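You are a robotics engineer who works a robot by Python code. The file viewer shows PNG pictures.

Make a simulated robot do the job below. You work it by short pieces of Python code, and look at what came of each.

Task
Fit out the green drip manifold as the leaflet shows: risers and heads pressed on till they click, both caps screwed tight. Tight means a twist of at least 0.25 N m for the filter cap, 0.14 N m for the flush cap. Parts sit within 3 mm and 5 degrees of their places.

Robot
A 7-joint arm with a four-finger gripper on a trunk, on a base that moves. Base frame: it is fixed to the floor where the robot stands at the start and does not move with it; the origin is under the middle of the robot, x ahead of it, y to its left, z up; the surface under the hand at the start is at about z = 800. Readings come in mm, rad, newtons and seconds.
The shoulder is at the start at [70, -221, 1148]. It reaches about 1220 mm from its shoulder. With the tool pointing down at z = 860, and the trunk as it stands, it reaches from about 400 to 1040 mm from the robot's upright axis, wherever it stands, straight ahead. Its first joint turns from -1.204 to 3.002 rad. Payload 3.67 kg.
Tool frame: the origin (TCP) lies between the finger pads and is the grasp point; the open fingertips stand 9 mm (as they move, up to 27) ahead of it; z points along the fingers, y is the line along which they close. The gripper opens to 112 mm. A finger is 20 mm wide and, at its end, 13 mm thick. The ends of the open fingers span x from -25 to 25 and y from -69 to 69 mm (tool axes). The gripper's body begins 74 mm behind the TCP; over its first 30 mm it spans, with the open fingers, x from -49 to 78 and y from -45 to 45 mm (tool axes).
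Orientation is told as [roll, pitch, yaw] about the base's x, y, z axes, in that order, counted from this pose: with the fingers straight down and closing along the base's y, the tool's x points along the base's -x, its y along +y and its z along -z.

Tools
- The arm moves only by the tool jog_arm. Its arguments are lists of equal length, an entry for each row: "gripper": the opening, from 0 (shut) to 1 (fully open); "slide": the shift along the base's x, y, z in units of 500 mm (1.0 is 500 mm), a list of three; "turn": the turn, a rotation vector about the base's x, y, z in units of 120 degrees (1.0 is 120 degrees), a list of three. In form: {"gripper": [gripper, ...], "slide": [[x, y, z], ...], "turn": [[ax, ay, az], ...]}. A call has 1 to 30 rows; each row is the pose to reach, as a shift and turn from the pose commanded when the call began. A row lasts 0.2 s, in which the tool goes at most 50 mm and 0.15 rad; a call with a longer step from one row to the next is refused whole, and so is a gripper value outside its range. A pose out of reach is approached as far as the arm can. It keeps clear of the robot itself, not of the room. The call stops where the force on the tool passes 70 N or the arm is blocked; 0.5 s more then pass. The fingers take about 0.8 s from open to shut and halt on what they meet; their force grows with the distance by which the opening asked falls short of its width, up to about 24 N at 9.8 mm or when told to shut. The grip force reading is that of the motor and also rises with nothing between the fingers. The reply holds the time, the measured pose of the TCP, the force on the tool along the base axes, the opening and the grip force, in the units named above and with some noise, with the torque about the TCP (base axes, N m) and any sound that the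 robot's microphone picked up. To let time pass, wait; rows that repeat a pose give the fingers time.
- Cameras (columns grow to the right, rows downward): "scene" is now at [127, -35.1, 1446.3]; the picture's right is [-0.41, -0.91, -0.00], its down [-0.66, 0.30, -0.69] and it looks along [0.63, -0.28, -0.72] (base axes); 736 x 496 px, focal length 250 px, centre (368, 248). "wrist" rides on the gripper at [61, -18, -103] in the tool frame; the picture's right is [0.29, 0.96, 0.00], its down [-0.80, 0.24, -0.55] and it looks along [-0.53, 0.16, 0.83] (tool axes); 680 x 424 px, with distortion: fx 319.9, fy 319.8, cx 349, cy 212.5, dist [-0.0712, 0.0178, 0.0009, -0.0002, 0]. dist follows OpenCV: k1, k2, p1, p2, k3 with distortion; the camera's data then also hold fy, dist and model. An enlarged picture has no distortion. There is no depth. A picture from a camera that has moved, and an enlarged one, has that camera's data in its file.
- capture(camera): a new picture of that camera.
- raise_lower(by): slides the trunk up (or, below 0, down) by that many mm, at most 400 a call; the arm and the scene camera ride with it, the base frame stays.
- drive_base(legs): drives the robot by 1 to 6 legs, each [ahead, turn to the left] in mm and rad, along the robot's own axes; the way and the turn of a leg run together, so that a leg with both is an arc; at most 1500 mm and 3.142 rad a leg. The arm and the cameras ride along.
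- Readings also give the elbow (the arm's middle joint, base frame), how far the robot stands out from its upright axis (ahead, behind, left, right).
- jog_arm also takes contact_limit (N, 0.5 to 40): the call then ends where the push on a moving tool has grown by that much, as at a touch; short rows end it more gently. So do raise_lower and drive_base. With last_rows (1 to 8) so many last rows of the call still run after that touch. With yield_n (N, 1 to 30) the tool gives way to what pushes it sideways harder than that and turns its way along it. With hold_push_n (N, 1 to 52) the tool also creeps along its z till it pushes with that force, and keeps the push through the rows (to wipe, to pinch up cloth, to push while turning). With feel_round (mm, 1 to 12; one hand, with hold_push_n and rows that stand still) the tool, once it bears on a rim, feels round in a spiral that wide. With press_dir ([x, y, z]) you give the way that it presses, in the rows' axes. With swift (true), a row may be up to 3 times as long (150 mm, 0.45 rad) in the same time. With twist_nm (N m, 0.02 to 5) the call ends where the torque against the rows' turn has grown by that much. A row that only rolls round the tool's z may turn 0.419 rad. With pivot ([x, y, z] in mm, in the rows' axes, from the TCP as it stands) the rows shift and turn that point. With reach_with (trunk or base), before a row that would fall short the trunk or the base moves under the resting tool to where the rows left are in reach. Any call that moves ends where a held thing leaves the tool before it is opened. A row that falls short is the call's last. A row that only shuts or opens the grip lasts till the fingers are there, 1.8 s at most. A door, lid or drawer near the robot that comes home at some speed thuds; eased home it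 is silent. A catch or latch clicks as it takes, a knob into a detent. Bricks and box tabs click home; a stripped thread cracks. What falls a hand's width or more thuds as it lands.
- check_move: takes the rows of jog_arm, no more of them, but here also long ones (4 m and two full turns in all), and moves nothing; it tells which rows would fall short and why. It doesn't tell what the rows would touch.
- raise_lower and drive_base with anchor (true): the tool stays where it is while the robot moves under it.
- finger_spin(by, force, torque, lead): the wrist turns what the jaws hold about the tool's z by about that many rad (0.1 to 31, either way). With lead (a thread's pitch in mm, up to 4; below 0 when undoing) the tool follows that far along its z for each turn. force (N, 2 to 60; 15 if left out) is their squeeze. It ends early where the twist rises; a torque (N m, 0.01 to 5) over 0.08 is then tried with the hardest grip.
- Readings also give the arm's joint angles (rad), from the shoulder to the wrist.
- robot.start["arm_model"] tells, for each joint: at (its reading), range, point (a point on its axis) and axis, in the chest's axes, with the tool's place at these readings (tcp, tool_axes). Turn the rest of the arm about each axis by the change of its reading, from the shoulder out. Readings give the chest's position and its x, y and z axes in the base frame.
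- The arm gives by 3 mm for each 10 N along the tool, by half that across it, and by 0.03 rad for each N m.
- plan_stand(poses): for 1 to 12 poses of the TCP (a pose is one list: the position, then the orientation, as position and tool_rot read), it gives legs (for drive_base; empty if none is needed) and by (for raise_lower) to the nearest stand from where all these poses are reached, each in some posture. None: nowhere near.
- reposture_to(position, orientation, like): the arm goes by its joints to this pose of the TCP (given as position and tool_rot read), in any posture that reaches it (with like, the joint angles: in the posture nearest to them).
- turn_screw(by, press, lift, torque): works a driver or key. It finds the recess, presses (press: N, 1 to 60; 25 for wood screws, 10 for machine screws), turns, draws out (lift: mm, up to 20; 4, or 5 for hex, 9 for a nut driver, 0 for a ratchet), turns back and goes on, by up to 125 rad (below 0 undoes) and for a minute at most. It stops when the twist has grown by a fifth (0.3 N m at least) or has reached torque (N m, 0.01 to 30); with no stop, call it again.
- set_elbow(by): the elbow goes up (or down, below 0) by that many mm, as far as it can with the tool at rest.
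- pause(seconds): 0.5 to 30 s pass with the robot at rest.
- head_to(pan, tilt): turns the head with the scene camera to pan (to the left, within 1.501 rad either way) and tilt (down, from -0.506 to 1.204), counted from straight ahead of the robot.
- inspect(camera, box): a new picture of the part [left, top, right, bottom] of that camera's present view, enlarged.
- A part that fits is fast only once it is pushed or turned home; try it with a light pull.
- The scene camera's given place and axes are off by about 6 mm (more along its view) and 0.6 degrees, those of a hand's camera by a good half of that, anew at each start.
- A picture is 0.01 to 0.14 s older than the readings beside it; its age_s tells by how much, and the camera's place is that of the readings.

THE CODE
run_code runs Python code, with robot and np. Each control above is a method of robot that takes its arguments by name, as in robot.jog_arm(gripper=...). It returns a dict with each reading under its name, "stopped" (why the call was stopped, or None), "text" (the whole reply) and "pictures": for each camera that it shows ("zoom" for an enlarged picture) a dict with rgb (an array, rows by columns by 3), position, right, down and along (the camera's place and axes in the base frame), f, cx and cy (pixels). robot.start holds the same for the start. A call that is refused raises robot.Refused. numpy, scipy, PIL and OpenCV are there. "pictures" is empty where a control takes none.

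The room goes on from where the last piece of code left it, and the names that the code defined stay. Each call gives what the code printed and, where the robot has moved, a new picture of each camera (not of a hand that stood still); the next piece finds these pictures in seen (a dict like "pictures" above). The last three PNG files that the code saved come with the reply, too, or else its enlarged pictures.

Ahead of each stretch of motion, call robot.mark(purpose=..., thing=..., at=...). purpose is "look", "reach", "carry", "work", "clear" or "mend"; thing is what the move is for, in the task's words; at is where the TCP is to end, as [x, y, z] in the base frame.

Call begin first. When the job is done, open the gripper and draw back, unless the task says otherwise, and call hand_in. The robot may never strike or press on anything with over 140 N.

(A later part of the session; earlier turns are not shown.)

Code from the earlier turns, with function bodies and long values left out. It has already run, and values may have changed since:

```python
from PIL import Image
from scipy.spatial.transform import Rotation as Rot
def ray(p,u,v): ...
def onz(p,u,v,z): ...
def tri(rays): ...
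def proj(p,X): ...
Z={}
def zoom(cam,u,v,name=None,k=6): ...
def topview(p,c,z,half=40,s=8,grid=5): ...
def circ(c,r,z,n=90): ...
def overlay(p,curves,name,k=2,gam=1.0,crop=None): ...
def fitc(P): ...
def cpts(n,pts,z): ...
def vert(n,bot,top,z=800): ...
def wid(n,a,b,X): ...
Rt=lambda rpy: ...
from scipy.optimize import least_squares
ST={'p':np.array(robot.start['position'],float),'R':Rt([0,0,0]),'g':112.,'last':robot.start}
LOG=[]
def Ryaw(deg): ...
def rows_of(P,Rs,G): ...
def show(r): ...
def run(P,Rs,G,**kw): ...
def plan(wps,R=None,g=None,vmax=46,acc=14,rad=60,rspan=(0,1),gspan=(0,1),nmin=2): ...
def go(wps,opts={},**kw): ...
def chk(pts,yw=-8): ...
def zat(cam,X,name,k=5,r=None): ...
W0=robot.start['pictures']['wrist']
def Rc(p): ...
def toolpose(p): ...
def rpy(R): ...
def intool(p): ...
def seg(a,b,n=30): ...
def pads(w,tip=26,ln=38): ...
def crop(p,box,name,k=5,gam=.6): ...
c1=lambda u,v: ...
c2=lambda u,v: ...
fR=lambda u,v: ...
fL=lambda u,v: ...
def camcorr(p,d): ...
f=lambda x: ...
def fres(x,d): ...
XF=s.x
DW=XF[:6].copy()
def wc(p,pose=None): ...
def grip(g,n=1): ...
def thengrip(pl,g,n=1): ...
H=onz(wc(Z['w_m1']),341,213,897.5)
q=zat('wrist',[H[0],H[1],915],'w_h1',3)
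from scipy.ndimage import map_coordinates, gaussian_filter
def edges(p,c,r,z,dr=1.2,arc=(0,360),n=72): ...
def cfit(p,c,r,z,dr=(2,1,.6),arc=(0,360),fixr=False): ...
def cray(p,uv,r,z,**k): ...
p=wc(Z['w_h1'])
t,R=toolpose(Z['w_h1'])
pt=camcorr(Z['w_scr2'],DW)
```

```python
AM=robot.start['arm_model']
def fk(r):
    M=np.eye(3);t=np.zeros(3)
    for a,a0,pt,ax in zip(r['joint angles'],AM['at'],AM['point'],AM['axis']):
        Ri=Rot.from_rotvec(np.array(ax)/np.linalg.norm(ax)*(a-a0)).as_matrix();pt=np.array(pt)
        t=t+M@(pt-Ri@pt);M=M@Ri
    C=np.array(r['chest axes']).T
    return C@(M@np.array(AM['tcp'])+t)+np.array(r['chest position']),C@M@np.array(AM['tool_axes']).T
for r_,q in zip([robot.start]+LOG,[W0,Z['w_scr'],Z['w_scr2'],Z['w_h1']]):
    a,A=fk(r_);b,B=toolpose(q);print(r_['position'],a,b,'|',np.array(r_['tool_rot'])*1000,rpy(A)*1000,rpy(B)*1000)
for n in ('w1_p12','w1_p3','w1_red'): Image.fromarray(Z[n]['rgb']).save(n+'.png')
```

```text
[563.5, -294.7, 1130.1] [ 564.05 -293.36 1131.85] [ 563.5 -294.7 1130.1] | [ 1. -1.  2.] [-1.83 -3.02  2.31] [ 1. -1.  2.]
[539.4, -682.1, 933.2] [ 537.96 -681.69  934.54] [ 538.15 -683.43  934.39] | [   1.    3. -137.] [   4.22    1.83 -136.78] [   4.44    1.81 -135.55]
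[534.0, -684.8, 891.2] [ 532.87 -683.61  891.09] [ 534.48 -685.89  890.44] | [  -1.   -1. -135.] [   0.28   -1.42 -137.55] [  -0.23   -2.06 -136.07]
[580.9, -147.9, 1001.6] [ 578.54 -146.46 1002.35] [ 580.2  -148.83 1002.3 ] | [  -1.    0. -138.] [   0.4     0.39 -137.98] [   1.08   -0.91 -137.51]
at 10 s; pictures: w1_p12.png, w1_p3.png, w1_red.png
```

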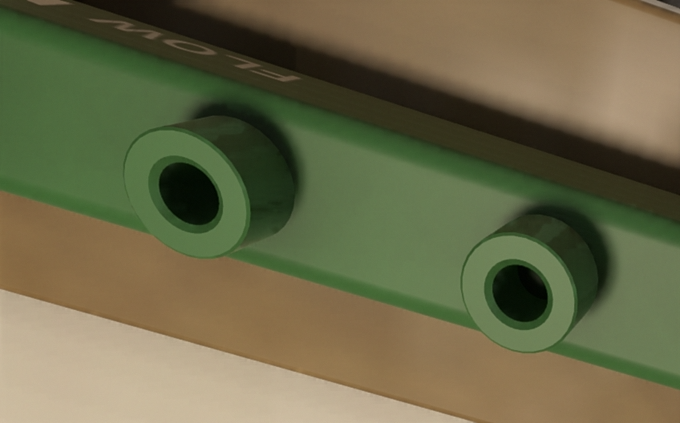

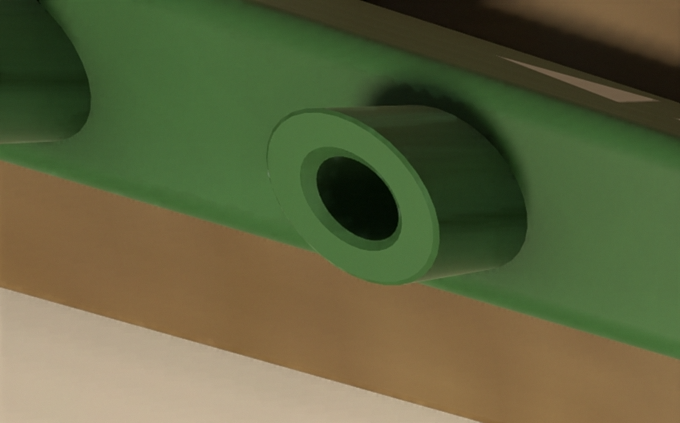

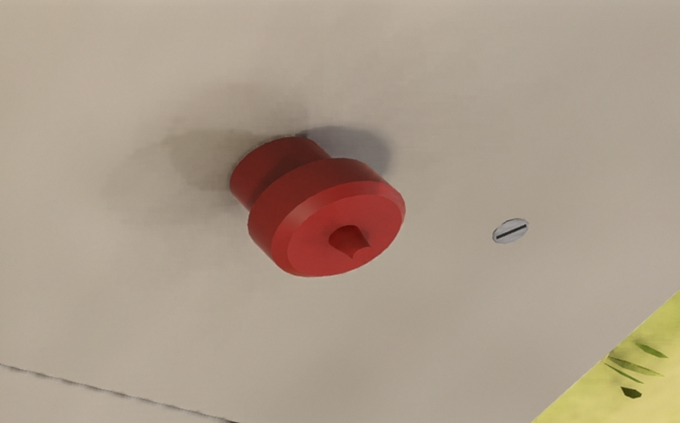

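```python
STOPS=[(robot.start,W0),(LOG[0],Z['w_scr']),(LOG[1],Z['w_scr2']),(LOG[2],Z['w_h1'])]
OBS=[]  # (landmark, stop or -1, picture, u, v, sigma px of zoom)
def addport(nm,st,n,uv,z=871.5):
    p=wc(Z[n]) if st>=0 else Z[n]
    uv2,c,rr,e,k=cray(p,uv,6.5,z,dr=(.6,.45)) if st>=0 else cray(p,uv,10.8,z,dr=(.7,.5))
    print(nm,n,uv2,c,round(rr,2),round(e,3));OBS.append((nm,st,n,*uv2,1.0))
for a in [('p1',0,'w_m2',(585,340)),('p2',0,'w_m2',(351,225)),('p3',0,'w_m2',(98,100)),('p4',0,'w_m3',(465,168)),('p1',3,'w1_p12',(518,294)),('p2',3,'w1_p12',(186,193)),('p3',3,'w1_p3',(351,198)),('p1',-1,'s_m1',(510,159)),('p2',-1,'s_m1',(660,124.5)),('p3',-1,'s_m2',(247,195)),('p4',-1,'s_m2',(389,162))]: addport(*a)
OBS+=[('H',0,'w_m1',340.8,213.2,2),('H',-1,'s_m1',307.5,158.3,2),('fl',0,'w_m3',180,27,2),('fl',-1,'s_m2',528,130,2),
('A',0,'w_m1',355,314,1),('A',-1,'s_m1',149,258,1),('B',0,'w_m1',519,91,1),('B',-1,'s_m1',179,408,1),('B',3,'w_h1',593,71,1),
('C',0,'w_m3',170,152.5,1),('C',1,'w_end',376,300,1),('D',1,'w_end',574,65,1),('D',-1,'s_m2',583,272.5,1),
('ring',0,'w_ring',280,189,2),('ring',3,'w1_ring',335,237,2),('ring',-1,'s_ring',487,224,2),
('t1',3,'w1_red',510,231,1),('t1',-1,'s_red',163,341,1),('t2',2,'w_scr2',35,194.5,1),('t2',-1,'s_rack',659,308,1)]
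def pose_corr(t,R,b): return t+R@b[:3],R@Rot.from_rotvec(b[3:]/1000).as_matrix()
def wcam(p,d,b,n=np.zeros(6)):
    t,R=pose_corr(*toolpose(p),b+n);q=camcorr(p,d);q['position']=t+R@q['position']
    for k in ('right','down','along'):q[k]=R@q[k]
    return q
def scam(p,d):
    q=dict(p);q['position']=p['position']+d[:3];q['right'],q['down'],q['along']=(Rot.from_rotvec(d[3:]/1000).as_matrix()@Rc(p)).T;return q
def BA(sn=(.4,.8),verbose=True):
    global DW,BW,DS,LM,XF,NS
    names=sorted({o[0] for o in OBS});L0=[tri([ray(Z[o[2]],o[3],o[4]) for o in OBS if o[0]==k])[0] for k in names];ns=len(STOPS)
    def un(x): return x[:19],x[19:25],x[25:31],x[31:31+6*ns].reshape(-1,6),dict(zip(names,x[31+6*ns:].reshape(-1,3)))
    def F(x):
        xf,b,ds,N,L=un(x);res=[]
        for nm,st,n,u,v,sg in OBS:
            p=scam(Z[n],ds) if st<0 else wcam(Z[n],xf[:6],b,N[st]);res+=list((proj(p,L[nm])[0]-[u,v])/sg)
        res+=list(f(xf))+list(ds[:3]/5)+list(ds[3:]/8)+list((N/np.repeat(sn,3)).ravel())
        for (r_,q),n in zip(STOPS,N):
            t,R=pose_corr(*toolpose(q),b+n);res+=list((t-r_['position'])/.6)+list((rpy(R)-r_['tool_rot'])/.0015)
        res+=[(L[k][2]-L['p1'][2])/.1 for k in('p2','p3','p4')]+[(L[k][2]-L['A'][2])/.1 for k in 'BCD']+[(L['t1'][2]-L['t2'][2])/.1]
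        return np.array(res)
    s=least_squares(F,np.r_[XF,np.zeros(12+6*ns),np.ravel(L0)])
    XF,BW,DS,NS,LM=un(s.x);DW=XF[:6]
    if verbose:
        print('cost',s.cost,len(s.fun)-len(s.x));print(DW,BW,DS,NS,sep='\n');print(s.fun[:2*len(OBS)])
        for k in names:print(k,LM[k])
BA()
def wc(p): return wcam(p,DW,BW)
def sc(p): return scam(p,DS)
def tp(p): return pose_corr(*toolpose(p),BW)
p=wcam(Z['w_h1'],DW,BW,NS[3]);print(pose_corr(*toolpose(Z['w_h1']),BW+NS[3])[0],ST['p'])
Z['t']=camcorr(Z['w_scr2'],DW);print(cfit(Z['t'],[0,0],13,8,arc=(60,230)),cpts('t',[(309,84),(325,73),(346,70),(372,77),(390,95)],87))
H=LM['H'];overlay(p,[circ(H,19.3,H[2],200),circ(H,25.5,H[2]-12,200)],'o1',gam=.7,crop=(200,20,520,300),k=3)
```

```text
p1 w_m2 [584.72 341.8 ] [ 572.55 -220.27  871.5 ] 6.41 0.023
p2 w_m2 [351.43 226.42] [ 564.4  -279.57  871.5 ] 6.4 0.015
p3 w_m2 [ 97.83 101.06] [ 556.27 -338.89  871.5 ] 6.41 0.02
p4 w_m3 [464.96 168.56] [ 548.09 -398.26  871.5 ] 6.41 0.022
p1 w1_p12 [518.1  294.66] [ 574.78 -221.11  871.5 ] 6.43 0.02
p2 w1_p12 [185.29 194.7 ] [ 566.6  -280.64  871.5 ] 6.44 0.024
p3 w1_p3 [349.48 199.25] [ 558.46 -340.33  871.5 ] 6.33 0.082
p1 s_m1 [508.99 159.17] [ 573.79 -219.22  871.5 ] 10.79 0.18
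p2 s_m1 [660.16 124.2 ] [ 566.02 -278.45  871.5 ] 10.72 0.128
p3 s_m2 [247.06 194.68] [ 558.01 -337.71  871.5 ] 10.9 0.101
p4 s_m2 [388.86 161.75] [ 550.31 -396.86  871.5 ] 10.84 0.151
cost 5994.97869261546 94
[-0.76  1.76  5.11 24.31  0.57 14.68]
[0.2  1.08 0.65 4.99 0.24 3.16]
[155.71  -2.77  98.67  41.29 232.67 -71.77]
[[ 2.35  0.69 -1.39 -5.04  3.16  4.6 ]
 [ 7.31 -3.49  3.12  4.32  4.07 -7.69]
 [-9.69  3.48 -5.38 -1.14 -7.38 -5.87]
 [ 0.02 -0.68  3.65  1.87  0.15  8.96]]
[  2.15   3.28  -0.33   0.59  -5.18  -2.94   0.68  -6.26  -3.22  -0.53  -0.53  -1.78   4.23  -3.01  -0.47   3.5   -3.12  -2.    -4.24  -8.58  -7.87 -11.07
   0.25   7.36   7.77   9.16  -1.79  -1.42  -5.34   0.     4.21  -5.11  -0.88 -10.45   1.58   4.38   8.02  -0.57   3.22  -0.67   4.02  -1.84  -4.27  -0.01
   0.88 -19.1  -19.05 -29.39  -2.51   5.91   3.56   5.15  10.45  10.94  -7.88   0.4   -5.5    9.15   1.53  33.94  30.05  38.01]
A [629.86 -94.98 805.31]
B [561.41 -82.86 805.23]
C [ 568.81 -491.52  805.47]
D [ 494.68 -482.22  805.3 ]
H [ 585.46 -154.06  896.33]
fl [ 538.04 -477.15  837.56]
p1 [ 574.09 -224.75  866.08]
p2 [ 564.37 -284.32  866.06]
p3 [ 554.55 -344.83  866.23]
p4 [ 544.08 -403.66  866.01]
ring [570.16  44.93 793.24]
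t1 [723.4  226.17 764.16]
t2 [ 610.92 -776.79  763.91]
[ 580.04 -148.41  998.  ] [ 581.07 -147.87 1002.  ]
(array([ 0.4 , -0.38,  8.  ]), np.float64(12.529070974256097), 0.054718101143659936, 72) (array([ 0.41, -0.36]), np.float64(25.155849462803854))
at 10 s; pictures: o1.png
```

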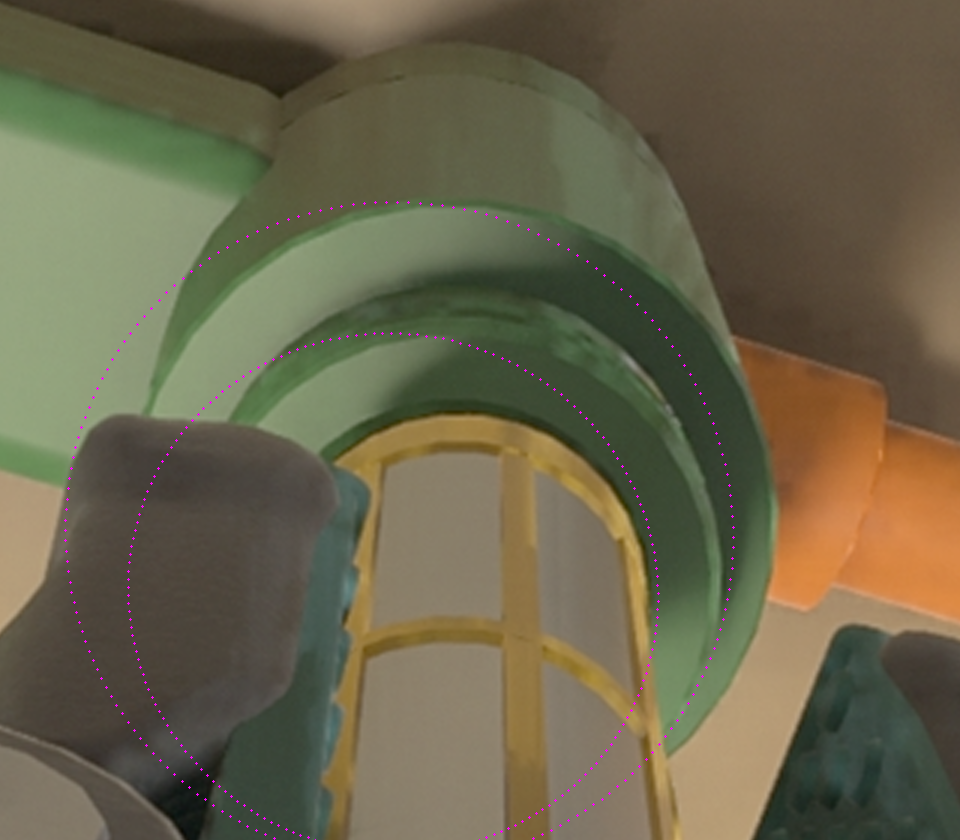

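```python
OBS[-1]=('t2',-1,'s_p',519,104,3)
XF=np.r_[1,-3.3,.5,-4.7,2.6,-3,15,10,56,26,9,26,44,26,11.5,49,1.5,1.5,9.6]
BA()
p=wcam(Z['w_h1'],DW,BW,NS[3]);print(pose_corr(*toolpose(Z['w_h1']),BW+NS[3])[0],ST['p'])
Z['t']=camcorr(Z['w_scr2'],DW);print(cfit(Z['t'],[0,0],13,8,arc=(60,230)),cpts('t',[(309,84),(325,73),(346,70),(372,77),(390,95)],87))
H=LM['H'];overlay(p,[circ(H,19.3,H[2],200),circ(H,25.5,H[2]-12,200)],'o1',gam=.7,crop=(200,20,520,300),k=3)
t,R=tp(Z['w_h1'])
overlay(sc(Z['s_h1']),[circ(H,19.3,H[2],100),circ([0,0],13,87)@R.T+t,circ([0,0],13,8)@R.T+t],'o2',gam=.7,crop=(270,90,480,380),k=4)
```

```text
cost 28.57037562986341 94
[ 1.63 -3.39  0.85 -5.09 -2.42 -2.59]
[-0.24  0.81  0.29  1.42  0.4   0.63]
[-0.11 -0.66  2.2   2.48 -0.34 -2.84]
[[-0.54 -0.39 -0.29 -0.04 -0.83  0.02]
 [-0.24  0.29  0.23  0.36  0.19  0.17]
 [ 0.27  0.05 -0.33 -0.14  0.14 -0.37]
 [ 0.51  0.05  0.38 -0.18  0.5   0.18]]
[ 0.24  0.2   0.07  0.16 -0.55 -0.08  0.11  0.1  -0.18 -0.23 -0.07 -0.15  0.44 -0.25 -0.12 -0.39 -0.06 -0.14 -0.01 -0.43  0.31  0.01  0.44  1.19  1.6   1.19
 -0.09 -0.06 -0.26  0.04 -0.42 -0.25 -0.54  0.2  -0.06  0.25 -0.69 -0.69 -0.2  -0.89 -0.26  0.25  0.27 -0.22 -0.04  0.25  0.2   0.47 -0.04 -0.05  0.09  0.12
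  0.12  0.08  0.04  0.2   0.15  0.21 -0.03 -0.   -0.18  0.17]
A [629.27 -88.43 817.51]
B [558.19 -78.68 817.5 ]
C [ 575.16 -480.45  817.5 ]
D [ 504.2  -470.78  817.51]
H [ 583.73 -147.2   897.29]
fl [ 541.7  -457.22  872.09]
p1 [ 574.66 -220.22  871.95]
p2 [ 566.47 -279.48  871.95]
p3 [ 558.27 -338.86  871.97]
p4 [ 550.03 -398.02  871.95]
ring [560.84  44.2  814.74]
t1 [704.71 225.93 797.43]
t2 [ 568.87 -762.56  797.43]
[ 580.05 -147.94 1001.62] [ 581.07 -147.87 1002.  ]
(array([-0.25, -0.21,  8.  ]), np.float64(12.989883001471618), 0.07805353732876608, 72) (array([0.94, 1.48]), np.float64(25.857463849440453))
at 10 s; pictures: o1.png, o2.png
```

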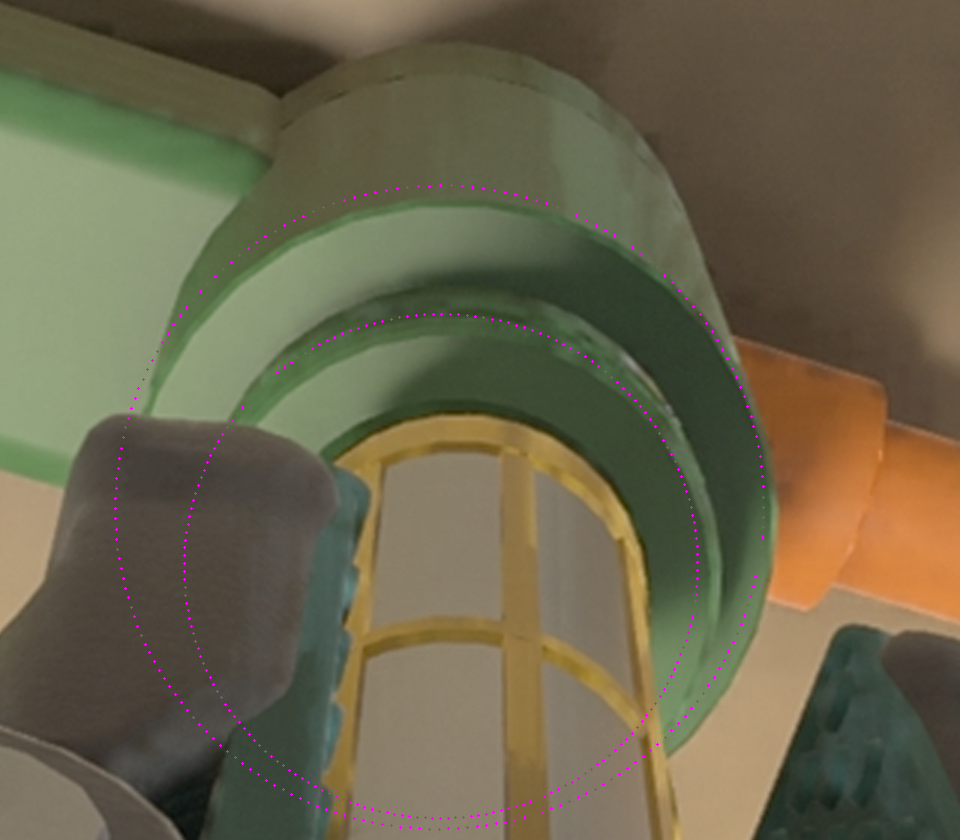

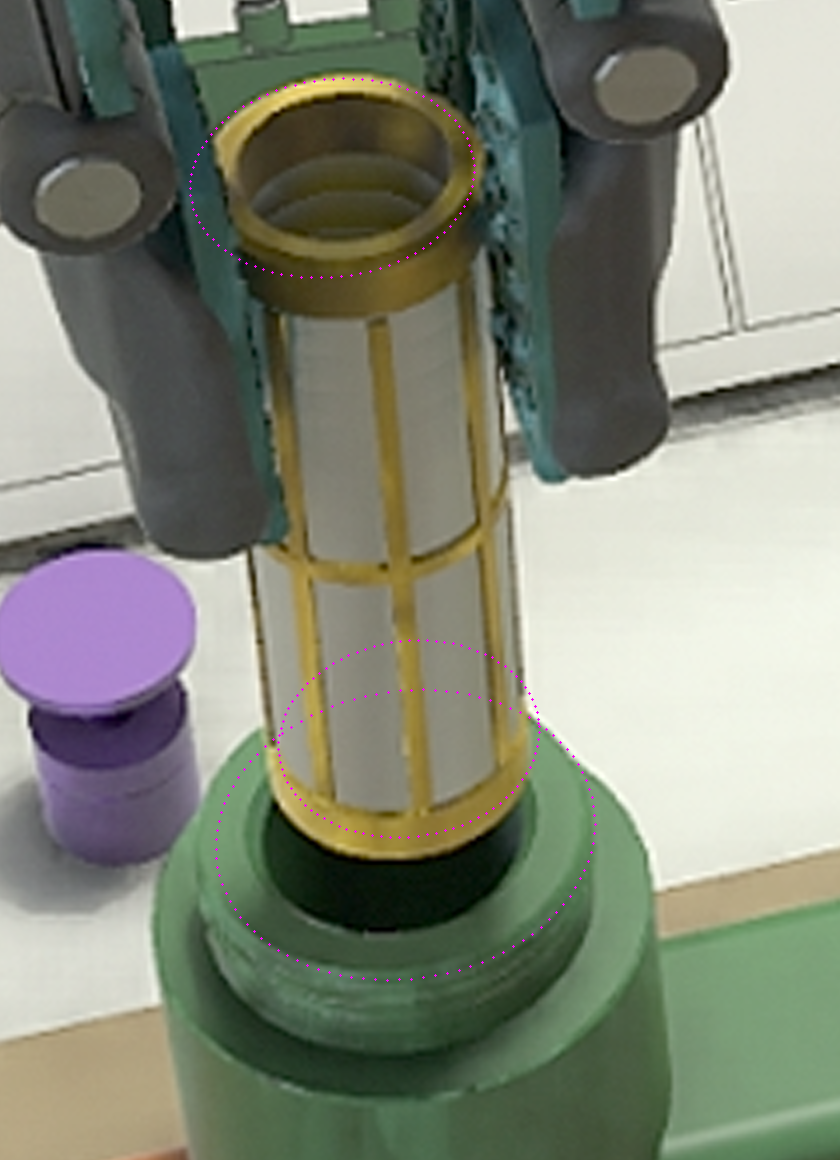

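```python
H=np.array([584.7,-146.5,897.5])
def align(axis,yaw):
    a=np.array(axis,float);a/=np.linalg.norm(a);v=np.cross(a,[0,0,1.]);n=np.linalg.norm(v)
    return Ryaw(yaw)@(Rot.from_rotvec(v/n*np.arcsin(n)).as_matrix() if n>1e-9 else np.eye(3))
def line(to,step=5,R=None,g=None):
    to=np.array(to,float);n=max(1,int(np.ceil(np.linalg.norm(to-ST['p'])/step)))
    return [ST['p']+(to-ST['p'])*(i+1)/n for i in range(n)],[ST['R'] if R is None else R]*n,[ST['g'] if g is None else g]*n
R=align([.005,.021,1],-8);xy=(H-R@np.array([-.2,-.35,0]))[:2]+[.3,0]
P=[np.r_[xy,z] for z in (996,990,980,970,960,950,940,930,920)]
r=run(P,[R]*len(P),[17]*len(P),contact_limit=6)
zat('scene',[H[0],H[1],905],'s_h2',8);q=zat('wrist',[H[0],H[1],900],'w_h2',3);print(tp(q)[0])
```

```text
{'t': 12.5, 'stopped': "stopped in row 6: the force on the tool changed by as much as was asked; the commanded pose now lies on the row's line, as far along as the tool got", 'position': [583.3, -146.4, 957.7], 'tool_rot': [-0.013, -0.005, -0.136], 'wrist_force': [-2.6, 1.6, -0.8], 'wrist_torque': [0.15, 0.1, 0.01], 'grip_width': 23.6, 'gripper_force': 15.0}
    joint angles: [2.679, -0.202, 0.054, 2.197, 0.307, -0.483, 0.003]
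    joints allow a turn about the tool's z of: [0.175, -4.363]
    trunk travel left (down, up): [-596.0, 244.0]
    stopped in row 6: the force on the tool changed by as much as was asked; the commanded pose now lies on the row's line, as far along as the tool got
[ 584.5  -146.67  957.78]
at 13 s; pictures: scene, wrist, s_h2.png, w_h2.png
```

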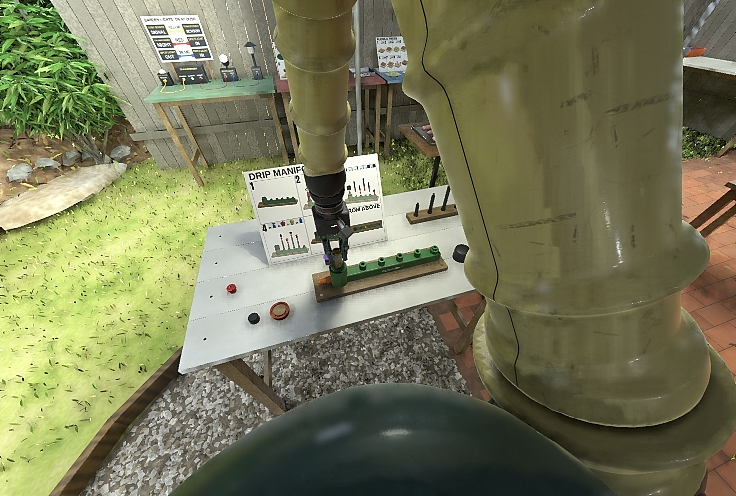

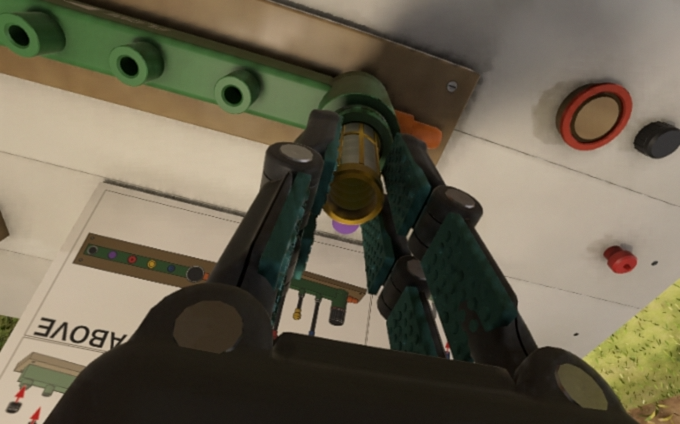

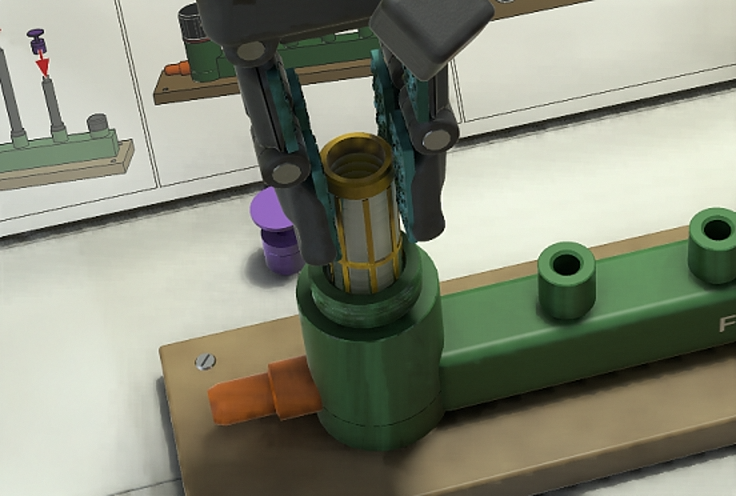

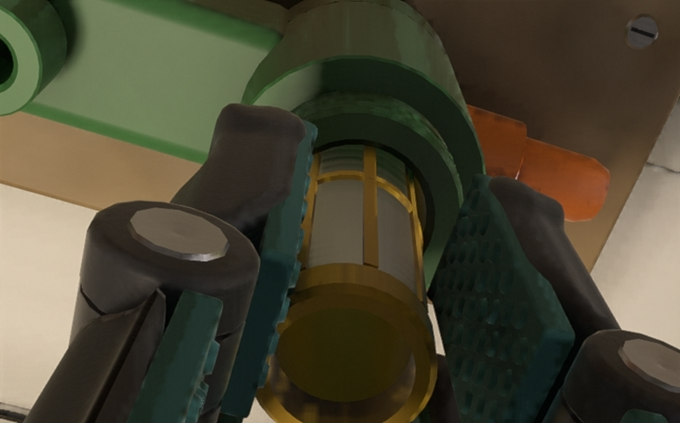

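```python
import re
def run(P,Rs,G,**kw):
    p0,R0_=ST['p'].copy(),ST['R'].copy()
    r=robot.jog_arm(**rows_of(P,Rs,G),**kw);LOG.append(r);ST['last']=r;m=np.array(r['position'],float)
    if r['stopped'] and "row's line" in r['stopped'] and 'last_rows' not in kw:
        i=int(re.search(r'row (\d+)',r['stopped']).group(1))-1
        a=p0 if i==0 else np.array(P[i-1]);d=np.array(P[i])-a
        ST['p']=a+d*((m-a)@d)/max(d@d,1e-9);ST['R']=Rs[i];ST['g']=G[i]
    elif r['stopped']:
        ST['p']=m;ST['R']=Rt(r['tool_rot']);ST['g']=G[-1]
    else: ST['p']=np.array(P[-1],float);ST['R']=Rs[-1];ST['g']=G[-1]
    r['cmd']=ST['p'].copy();show(r);print('    cmd',ST['p'],rpy(ST['R'])*1000);return r
def show(r):
    print({k:r.get(k) for k in ('t','position','tool_rot','wrist_force','wrist_torque','grip_width','gripper_force')})
    for l in r['text'].split('\n'):
        if not l.startswith(('t:','position','tool_rot','wrist_','grip_width','gripper_force','robot x','stands out','chest','head pan')): print('   ',l)
ST['p']=np.r_[xy,957.7];xy=xy+[-.7,.6]
P=[np.r_[xy,z] for z in (956,950,940,930,925,920)]
r=run(P,[ST['R']]*len(P),[17]*len(P),contact_limit=7)
zat('scene',[H[0],H[1],905],'s_h2',8);q=zat('wrist',[H[0],H[1],900],'w_h2',2.5);print(tp(q)[0])
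```

```text
{'t': 13.8, 'position': [585.1, -147.6, 952.9], 'tool_rot': [-0.009, -0.008, -0.135], 'wrist_force': [0.0, 2.5, 0.8], 'wrist_torque': [0.19, 0.01, -0.02], 'grip_width': 23.6, 'gripper_force': 14.6}
    joint angles: [2.672, -0.197, 0.058, 2.203, 0.309, -0.468, 0.0]
    elbow: [333.9, -116.2, 1585.3]
    joints allow a turn about the tool's z of: [0.175, -4.363]
    trunk travel left (down, up): [-597.0, 243.0]
    stopped in row 3: the force on the tool changed by as much as was asked; the commanded pose now lies on the row's line, as far along as the tool got
    cmd [ 584.15 -145.53  952.9 ] [ -21.     -5.   -139.57]
[ 584.7  -146.28  952.56]
at 14 s; pictures: scene, wrist, s_h2.png, w_h2.png
```

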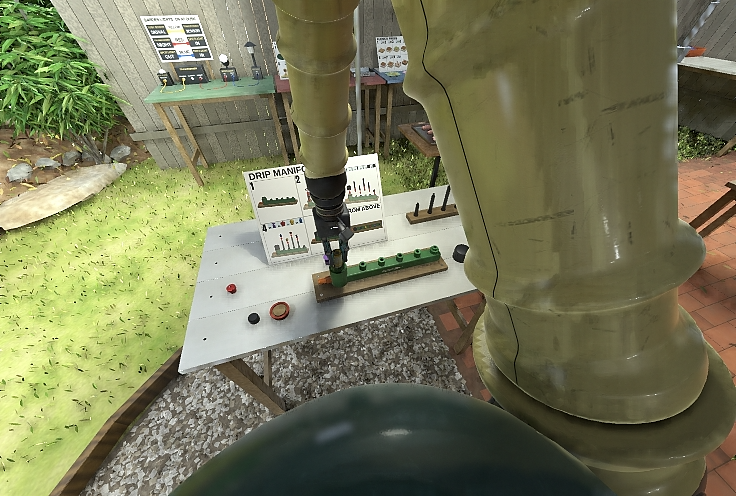

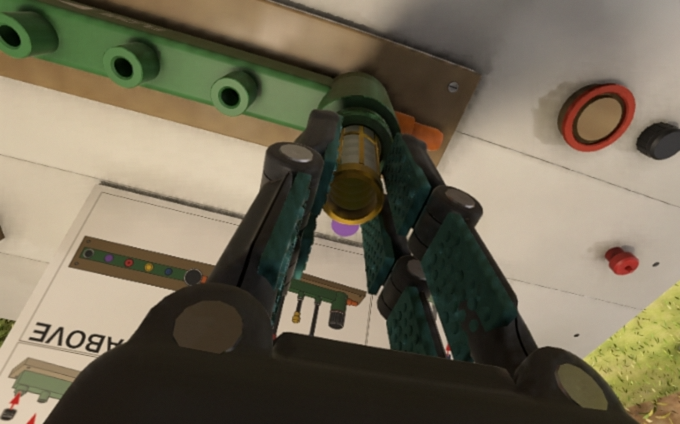

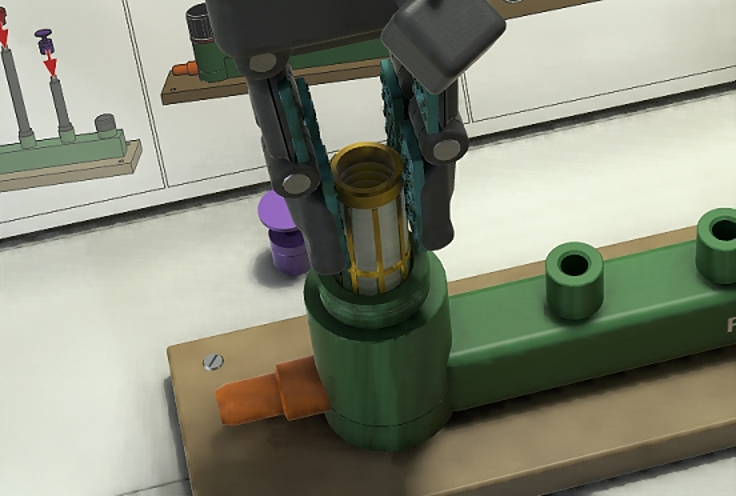

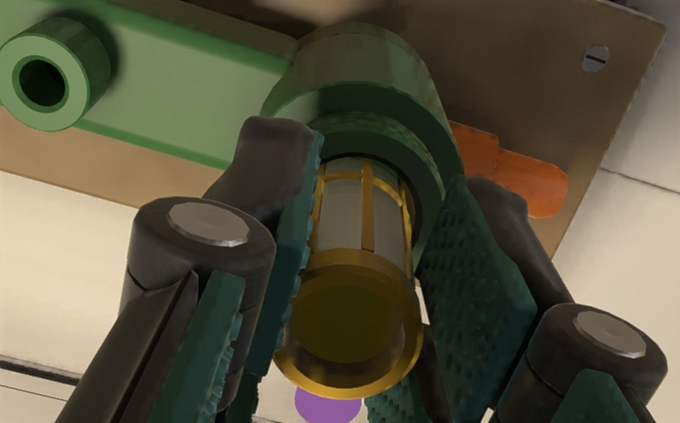

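```python
R=Rt([-.007,-.005,np.radians(-8)]);xy=np.array([584.3,-145.8])
P=[np.r_[xy,z] for z in (952,948,940,932,926,920)]
r=run(P,[R]*len(P),[17]*len(P),contact_limit=10)
zat('scene',[H[0],H[1],905],'s_h2',8);q=zat('wrist',[H[0],H[1],900],'w_h2',2.5);print(tp(q)[0])
```

```text
{'t': 16.1, 'position': [584.0, -145.6, 925.6], 'tool_rot': [-0.001, -0.015, -0.134], 'wrist_force': [3.1, 2.7, 1.1], 'wrist_torque': [0.13, -0.06, 0.05], 'grip_width': 23.6, 'gripper_force': 15.3}
    joint angles: [2.618, -0.183, 0.065, 2.208, 0.314, -0.4, -0.005]
    elbow: [356.9, -125.5, 1572.6]
    joints allow a turn about the tool's z of: [0.175, -4.363]
    trunk travel left (down, up): [-597.0, 243.0]
    stopped in row 6: the force on the tool changed by as much as was asked; the commanded pose now lies on the row's line, as far along as the tool got
    cmd [ 584.3 -145.8  925.6] [  -7.     -5.   -139.63]
[ 583.28 -144.96  924.81]
at 16 s; pictures: scene, wrist, s_h2.png, w_h2.png
```

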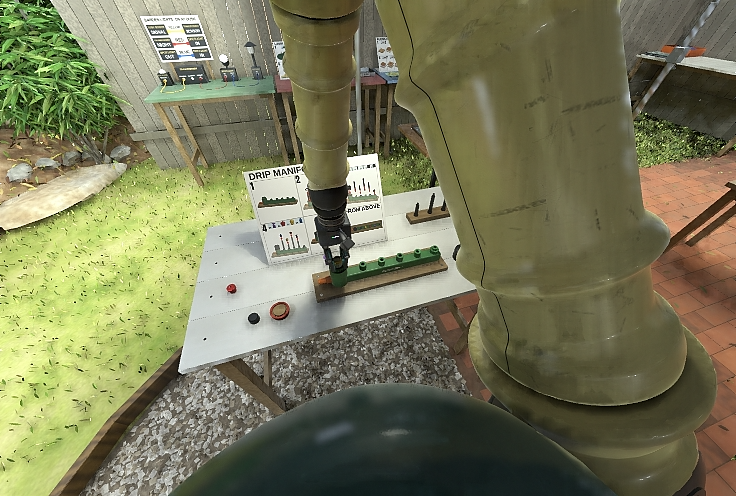

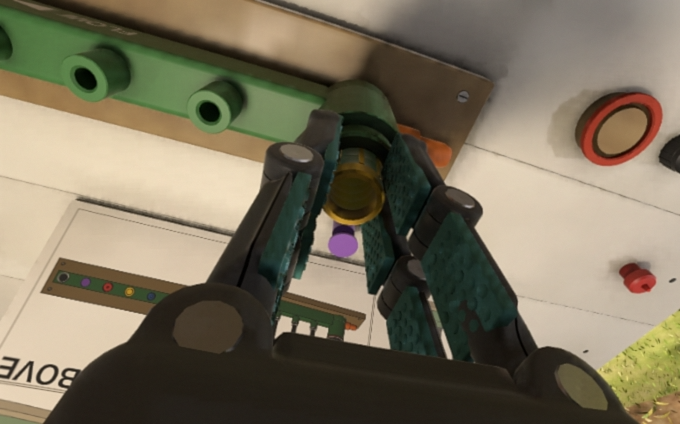

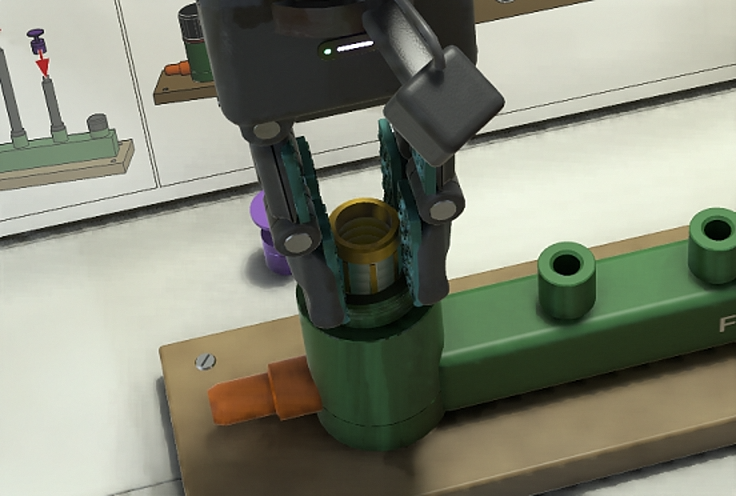

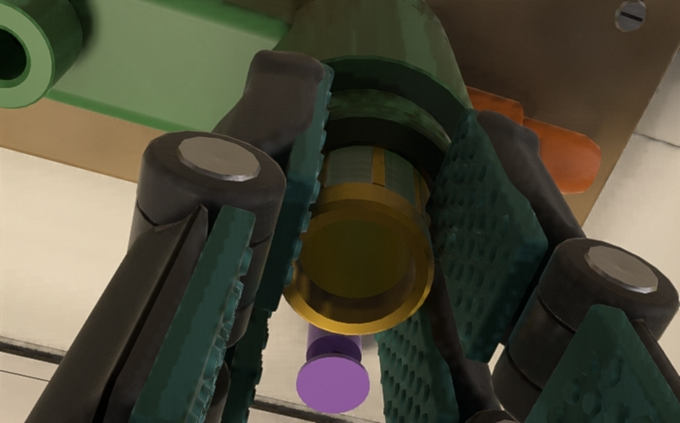

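```python
STOPS.append((LOG[-1],Z['w_h2']))
zat('wrist',[560,44,814],'w2_ring',4);zat('wrist',[570,-250,871],'w2_p12',3);zat('wrist',[697,165,814],'w2_red',6);zat('wrist',[681,-138,820],'w2_pur',6)
for nm in('p1','p2'): addport(nm,4,'w2_p12',proj(wc(Z['w2_p12']),LM[nm])[0],872)
OBS.append(('B',4,'w_h2',630,16.5,1))
for n in ('w_ring','w1_ring','w2_ring','s_ring'):
    p=wc(Z[n]) if n[0]=='w' else sc(Z[n])
    for z in (813,815):print(n,z,cfit(p,[560.8,44.2],17,z,dr=(1.5,.8,.5)))
c=LM['ring'];p=wc(Z['w2_ring'])
overlay(p,[circ(c,26.5,814.5),circ(c,26.5,811.5),circ(c,25,801)],'o1',gam=.7)
overlay(sc(Z['s_ring']),[circ(c,26.5,814.5),circ(c,26.5,811.5),circ(c,25,801)],'o2',gam=.7,k=3,crop=(360,120,620,360))
for yw in (-8,10,30):
    pl=plan([[584.3,-145.8,975],[560.8,44.2,960],[560.8,44.2,836]],R=Ryaw(yw),g=68,rad=[25,70])
    print(yw,robot.check_move(**rows_of(*pl))['text'])
```

```text
p1 w2_p12 [537.43 283.01] [ 574.11 -220.08  872.  ] 6.58 0.223
p2 w2_p12 [162.46 179.7 ] [ 566.43 -279.55  872.  ] 6.75 0.19
w_ring 813 (array([560.58,  45.79, 813.  ]), np.float64(17.05492748151149), 0.039982567664711866, 72)
w_ring 815 (array([560.3 ,  44.07, 815.  ]), np.float64(16.974435063033688), 0.03726861203020171, 72)
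w1_ring 813 (array([562.15,  45.42, 813.  ]), np.float64(17.12869865765625), 0.029472665876340898, 72)
w1_ring 815 (array([561.83,  44.01, 815.  ]), np.float64(17.009609236848586), 0.028791518222908152, 72)
w2_ring 813 (array([560.7,  43.9, 813. ]), np.float64(17.281878641251108), 0.2028573070966413, 72)
w2_ring 815 (array([560.08,  45.74, 815.  ]), np.float64(16.9910800496191), 0.044022503085198395, 72)
s_ring 813 (array([562.37,  44.33, 813.  ]), np.float64(17.128764646511517), 0.039048170725273224, 72)
s_ring 815 (array([561.  ,  44.07, 815.  ]), np.float64(17.074089843219003), 0.043835186494836975, 72)
-8 every row is in reach
10 every row is in reach
30 every row is in reach
at 16 s; pictures: scene, wrist, w2_pur.png, o1.png, o2.png
```

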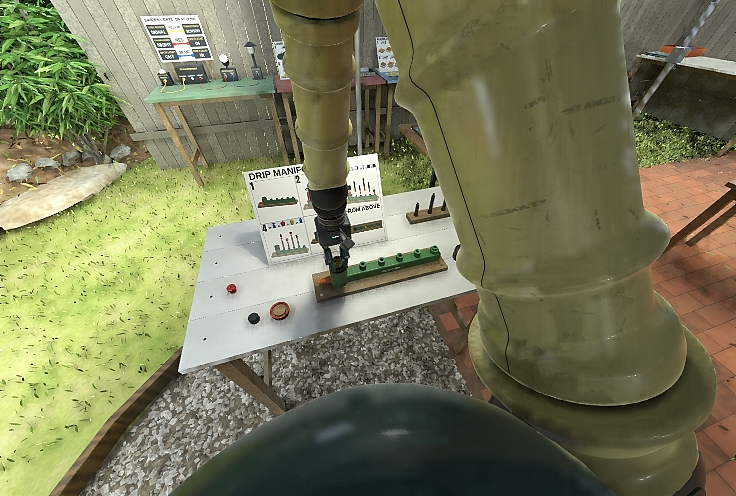

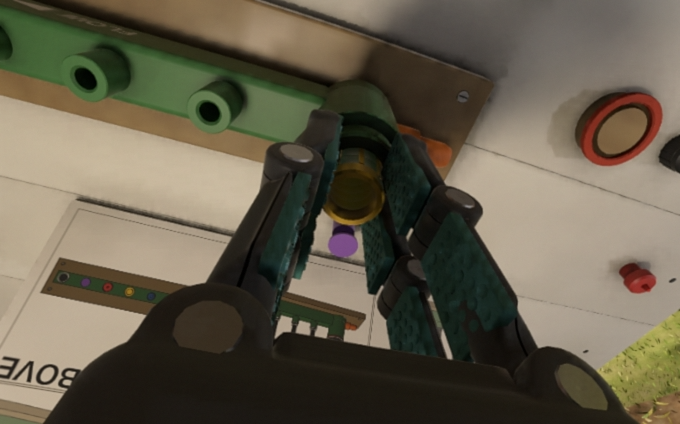

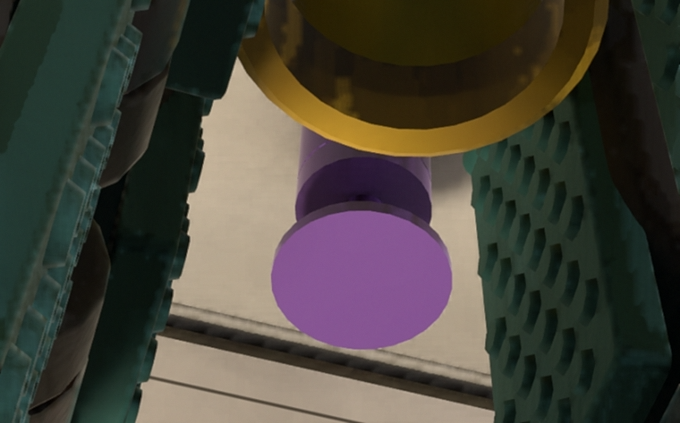

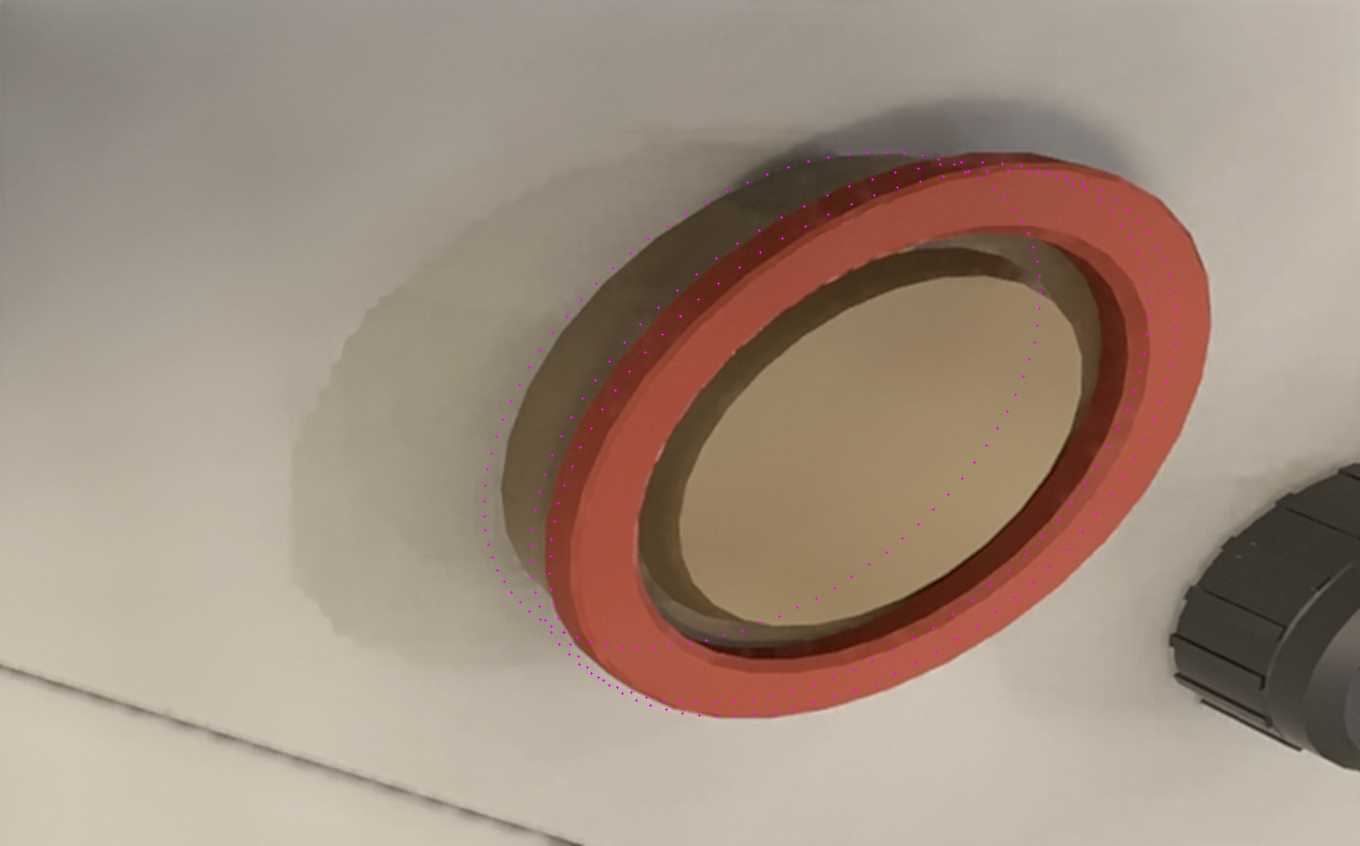

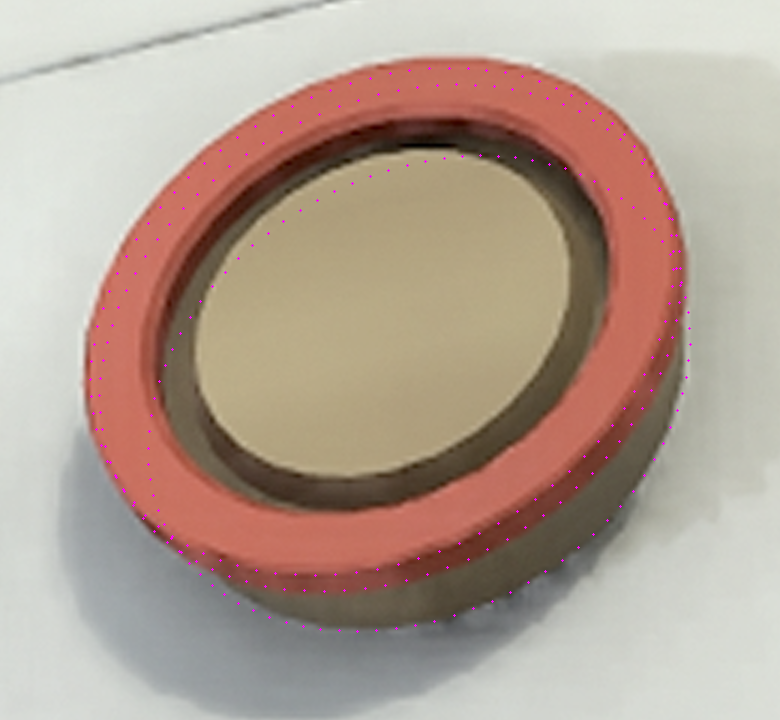

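```python
OBS=[o for o in OBS if o[2]!='w2_p12']
def addport(nm,st,n,uv=None,z=872):
    p=wc(Z[n]);uv=proj(p,LM[nm])[0] if uv is None else uv;c0=onz(p,*uv,z);best=None
    for dx in(-1.2,0,1.2):
        for dy in(-1.2,0,1.2):
            c,rr,e,k=cfit(p,c0+[dx,dy,0],6.42,z,dr=(.7,.5,.4))
            sco=e+abs(rr-6.42)*.3+(72-k)*.005
            if best is None or sco<best[0]:best=(sco,c,rr,e,k)
    print(nm,n,best[1:]);uv2=proj(p,best[1])[0]
    if st is not None:OBS.append((nm,st,n,*uv2,1.0))
    return best[1]
for nm in('p1','p2'): addport(nm,4,'w2_p12')
OBS.append(('ring',4,'w2_ring',*proj(wc(Z['w2_ring']),[560.08,45.74,815])[0],1.5))
robot.mark(purpose='clear',thing='filter screen',at=[584,-146,955])
p0=ST['p'].copy()
r=run([p0,p0+[0,0,10],p0+[0,0,30]],[ST['R']]*3,[40,46,52])
robot.mark(purpose='reach',thing='red sealing ring',at=[560.8,44.2,835.5])
pl=plan([[560.8,44.2,965],[560.8,44.2,836]],R=Ryaw(-8),g=68,rad=[85],acc=12)
print(robot.check_move(**rows_of(*pl))['text'])
r=run(*pl)
zat('scene',[561,44,815],'s_r2',8);q=zat('wrist',[561,44,815],'w_r2',2.5);print(tp(q)[0]);zat('scene',H,'s_h3',8);
```

```text
p1 w2_p12 (array([ 573.75, -218.32,  872.  ]), np.float64(6.099988831627837), 0.07874454577900636, 72)
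p2 w2_p12 (array([ 565.53, -277.32,  872.  ]), np.float64(6.364376908915109), 0.07943180896991109, 71)
{'t': 17.8, 'position': [583.4, -147.1, 953.6], 'tool_rot': [-0.011, -0.006, -0.135], 'wrist_force': [-1.8, 0.2, 0.3], 'wrist_torque': [0.05, 0.03, -0.04], 'grip_width': 51.8, 'gripper_force': 0.1}
    joint angles: [2.674, -0.197, 0.061, 2.204, 0.305, -0.464, 0.007]
    elbow: [334.3, -115.7, 1585.8]
    joints allow a turn about the tool's z of: [0.175, -4.363]
    trunk travel left (down, up): [-596.0, 244.0]
    cmd [ 584.3 -145.8  955.6] [  -7.     -5.   -139.63]
every row is in reach
{'t': 21.1, 'position': [557.6, 42.3, 834.9], 'tool_rot': [0.001, 0.002, -0.136], 'wrist_force': [0.7, -0.1, 0.5], 'wrist_torque': [-0.01, 0.02, -0.03], 'grip_width': 67.7, 'gripper_force': 0.0}
    joint angles: [2.416, -0.23, 0.436, 2.098, -0.401, -0.323, 0.993]
    elbow: [429.2, -87.0, 1502.5]
    joints allow a turn about the tool's z of: [0.349, -4.712]
    trunk travel left (down, up): [-596.0, 244.0]
    cmd [560.8  44.2 836. ] [   0.      0.   -139.63]
[558.81  42.73 835.53]
at 21 s; pictures: scene, wrist, s_r2.png, w_r2.png, s_h3.png
```

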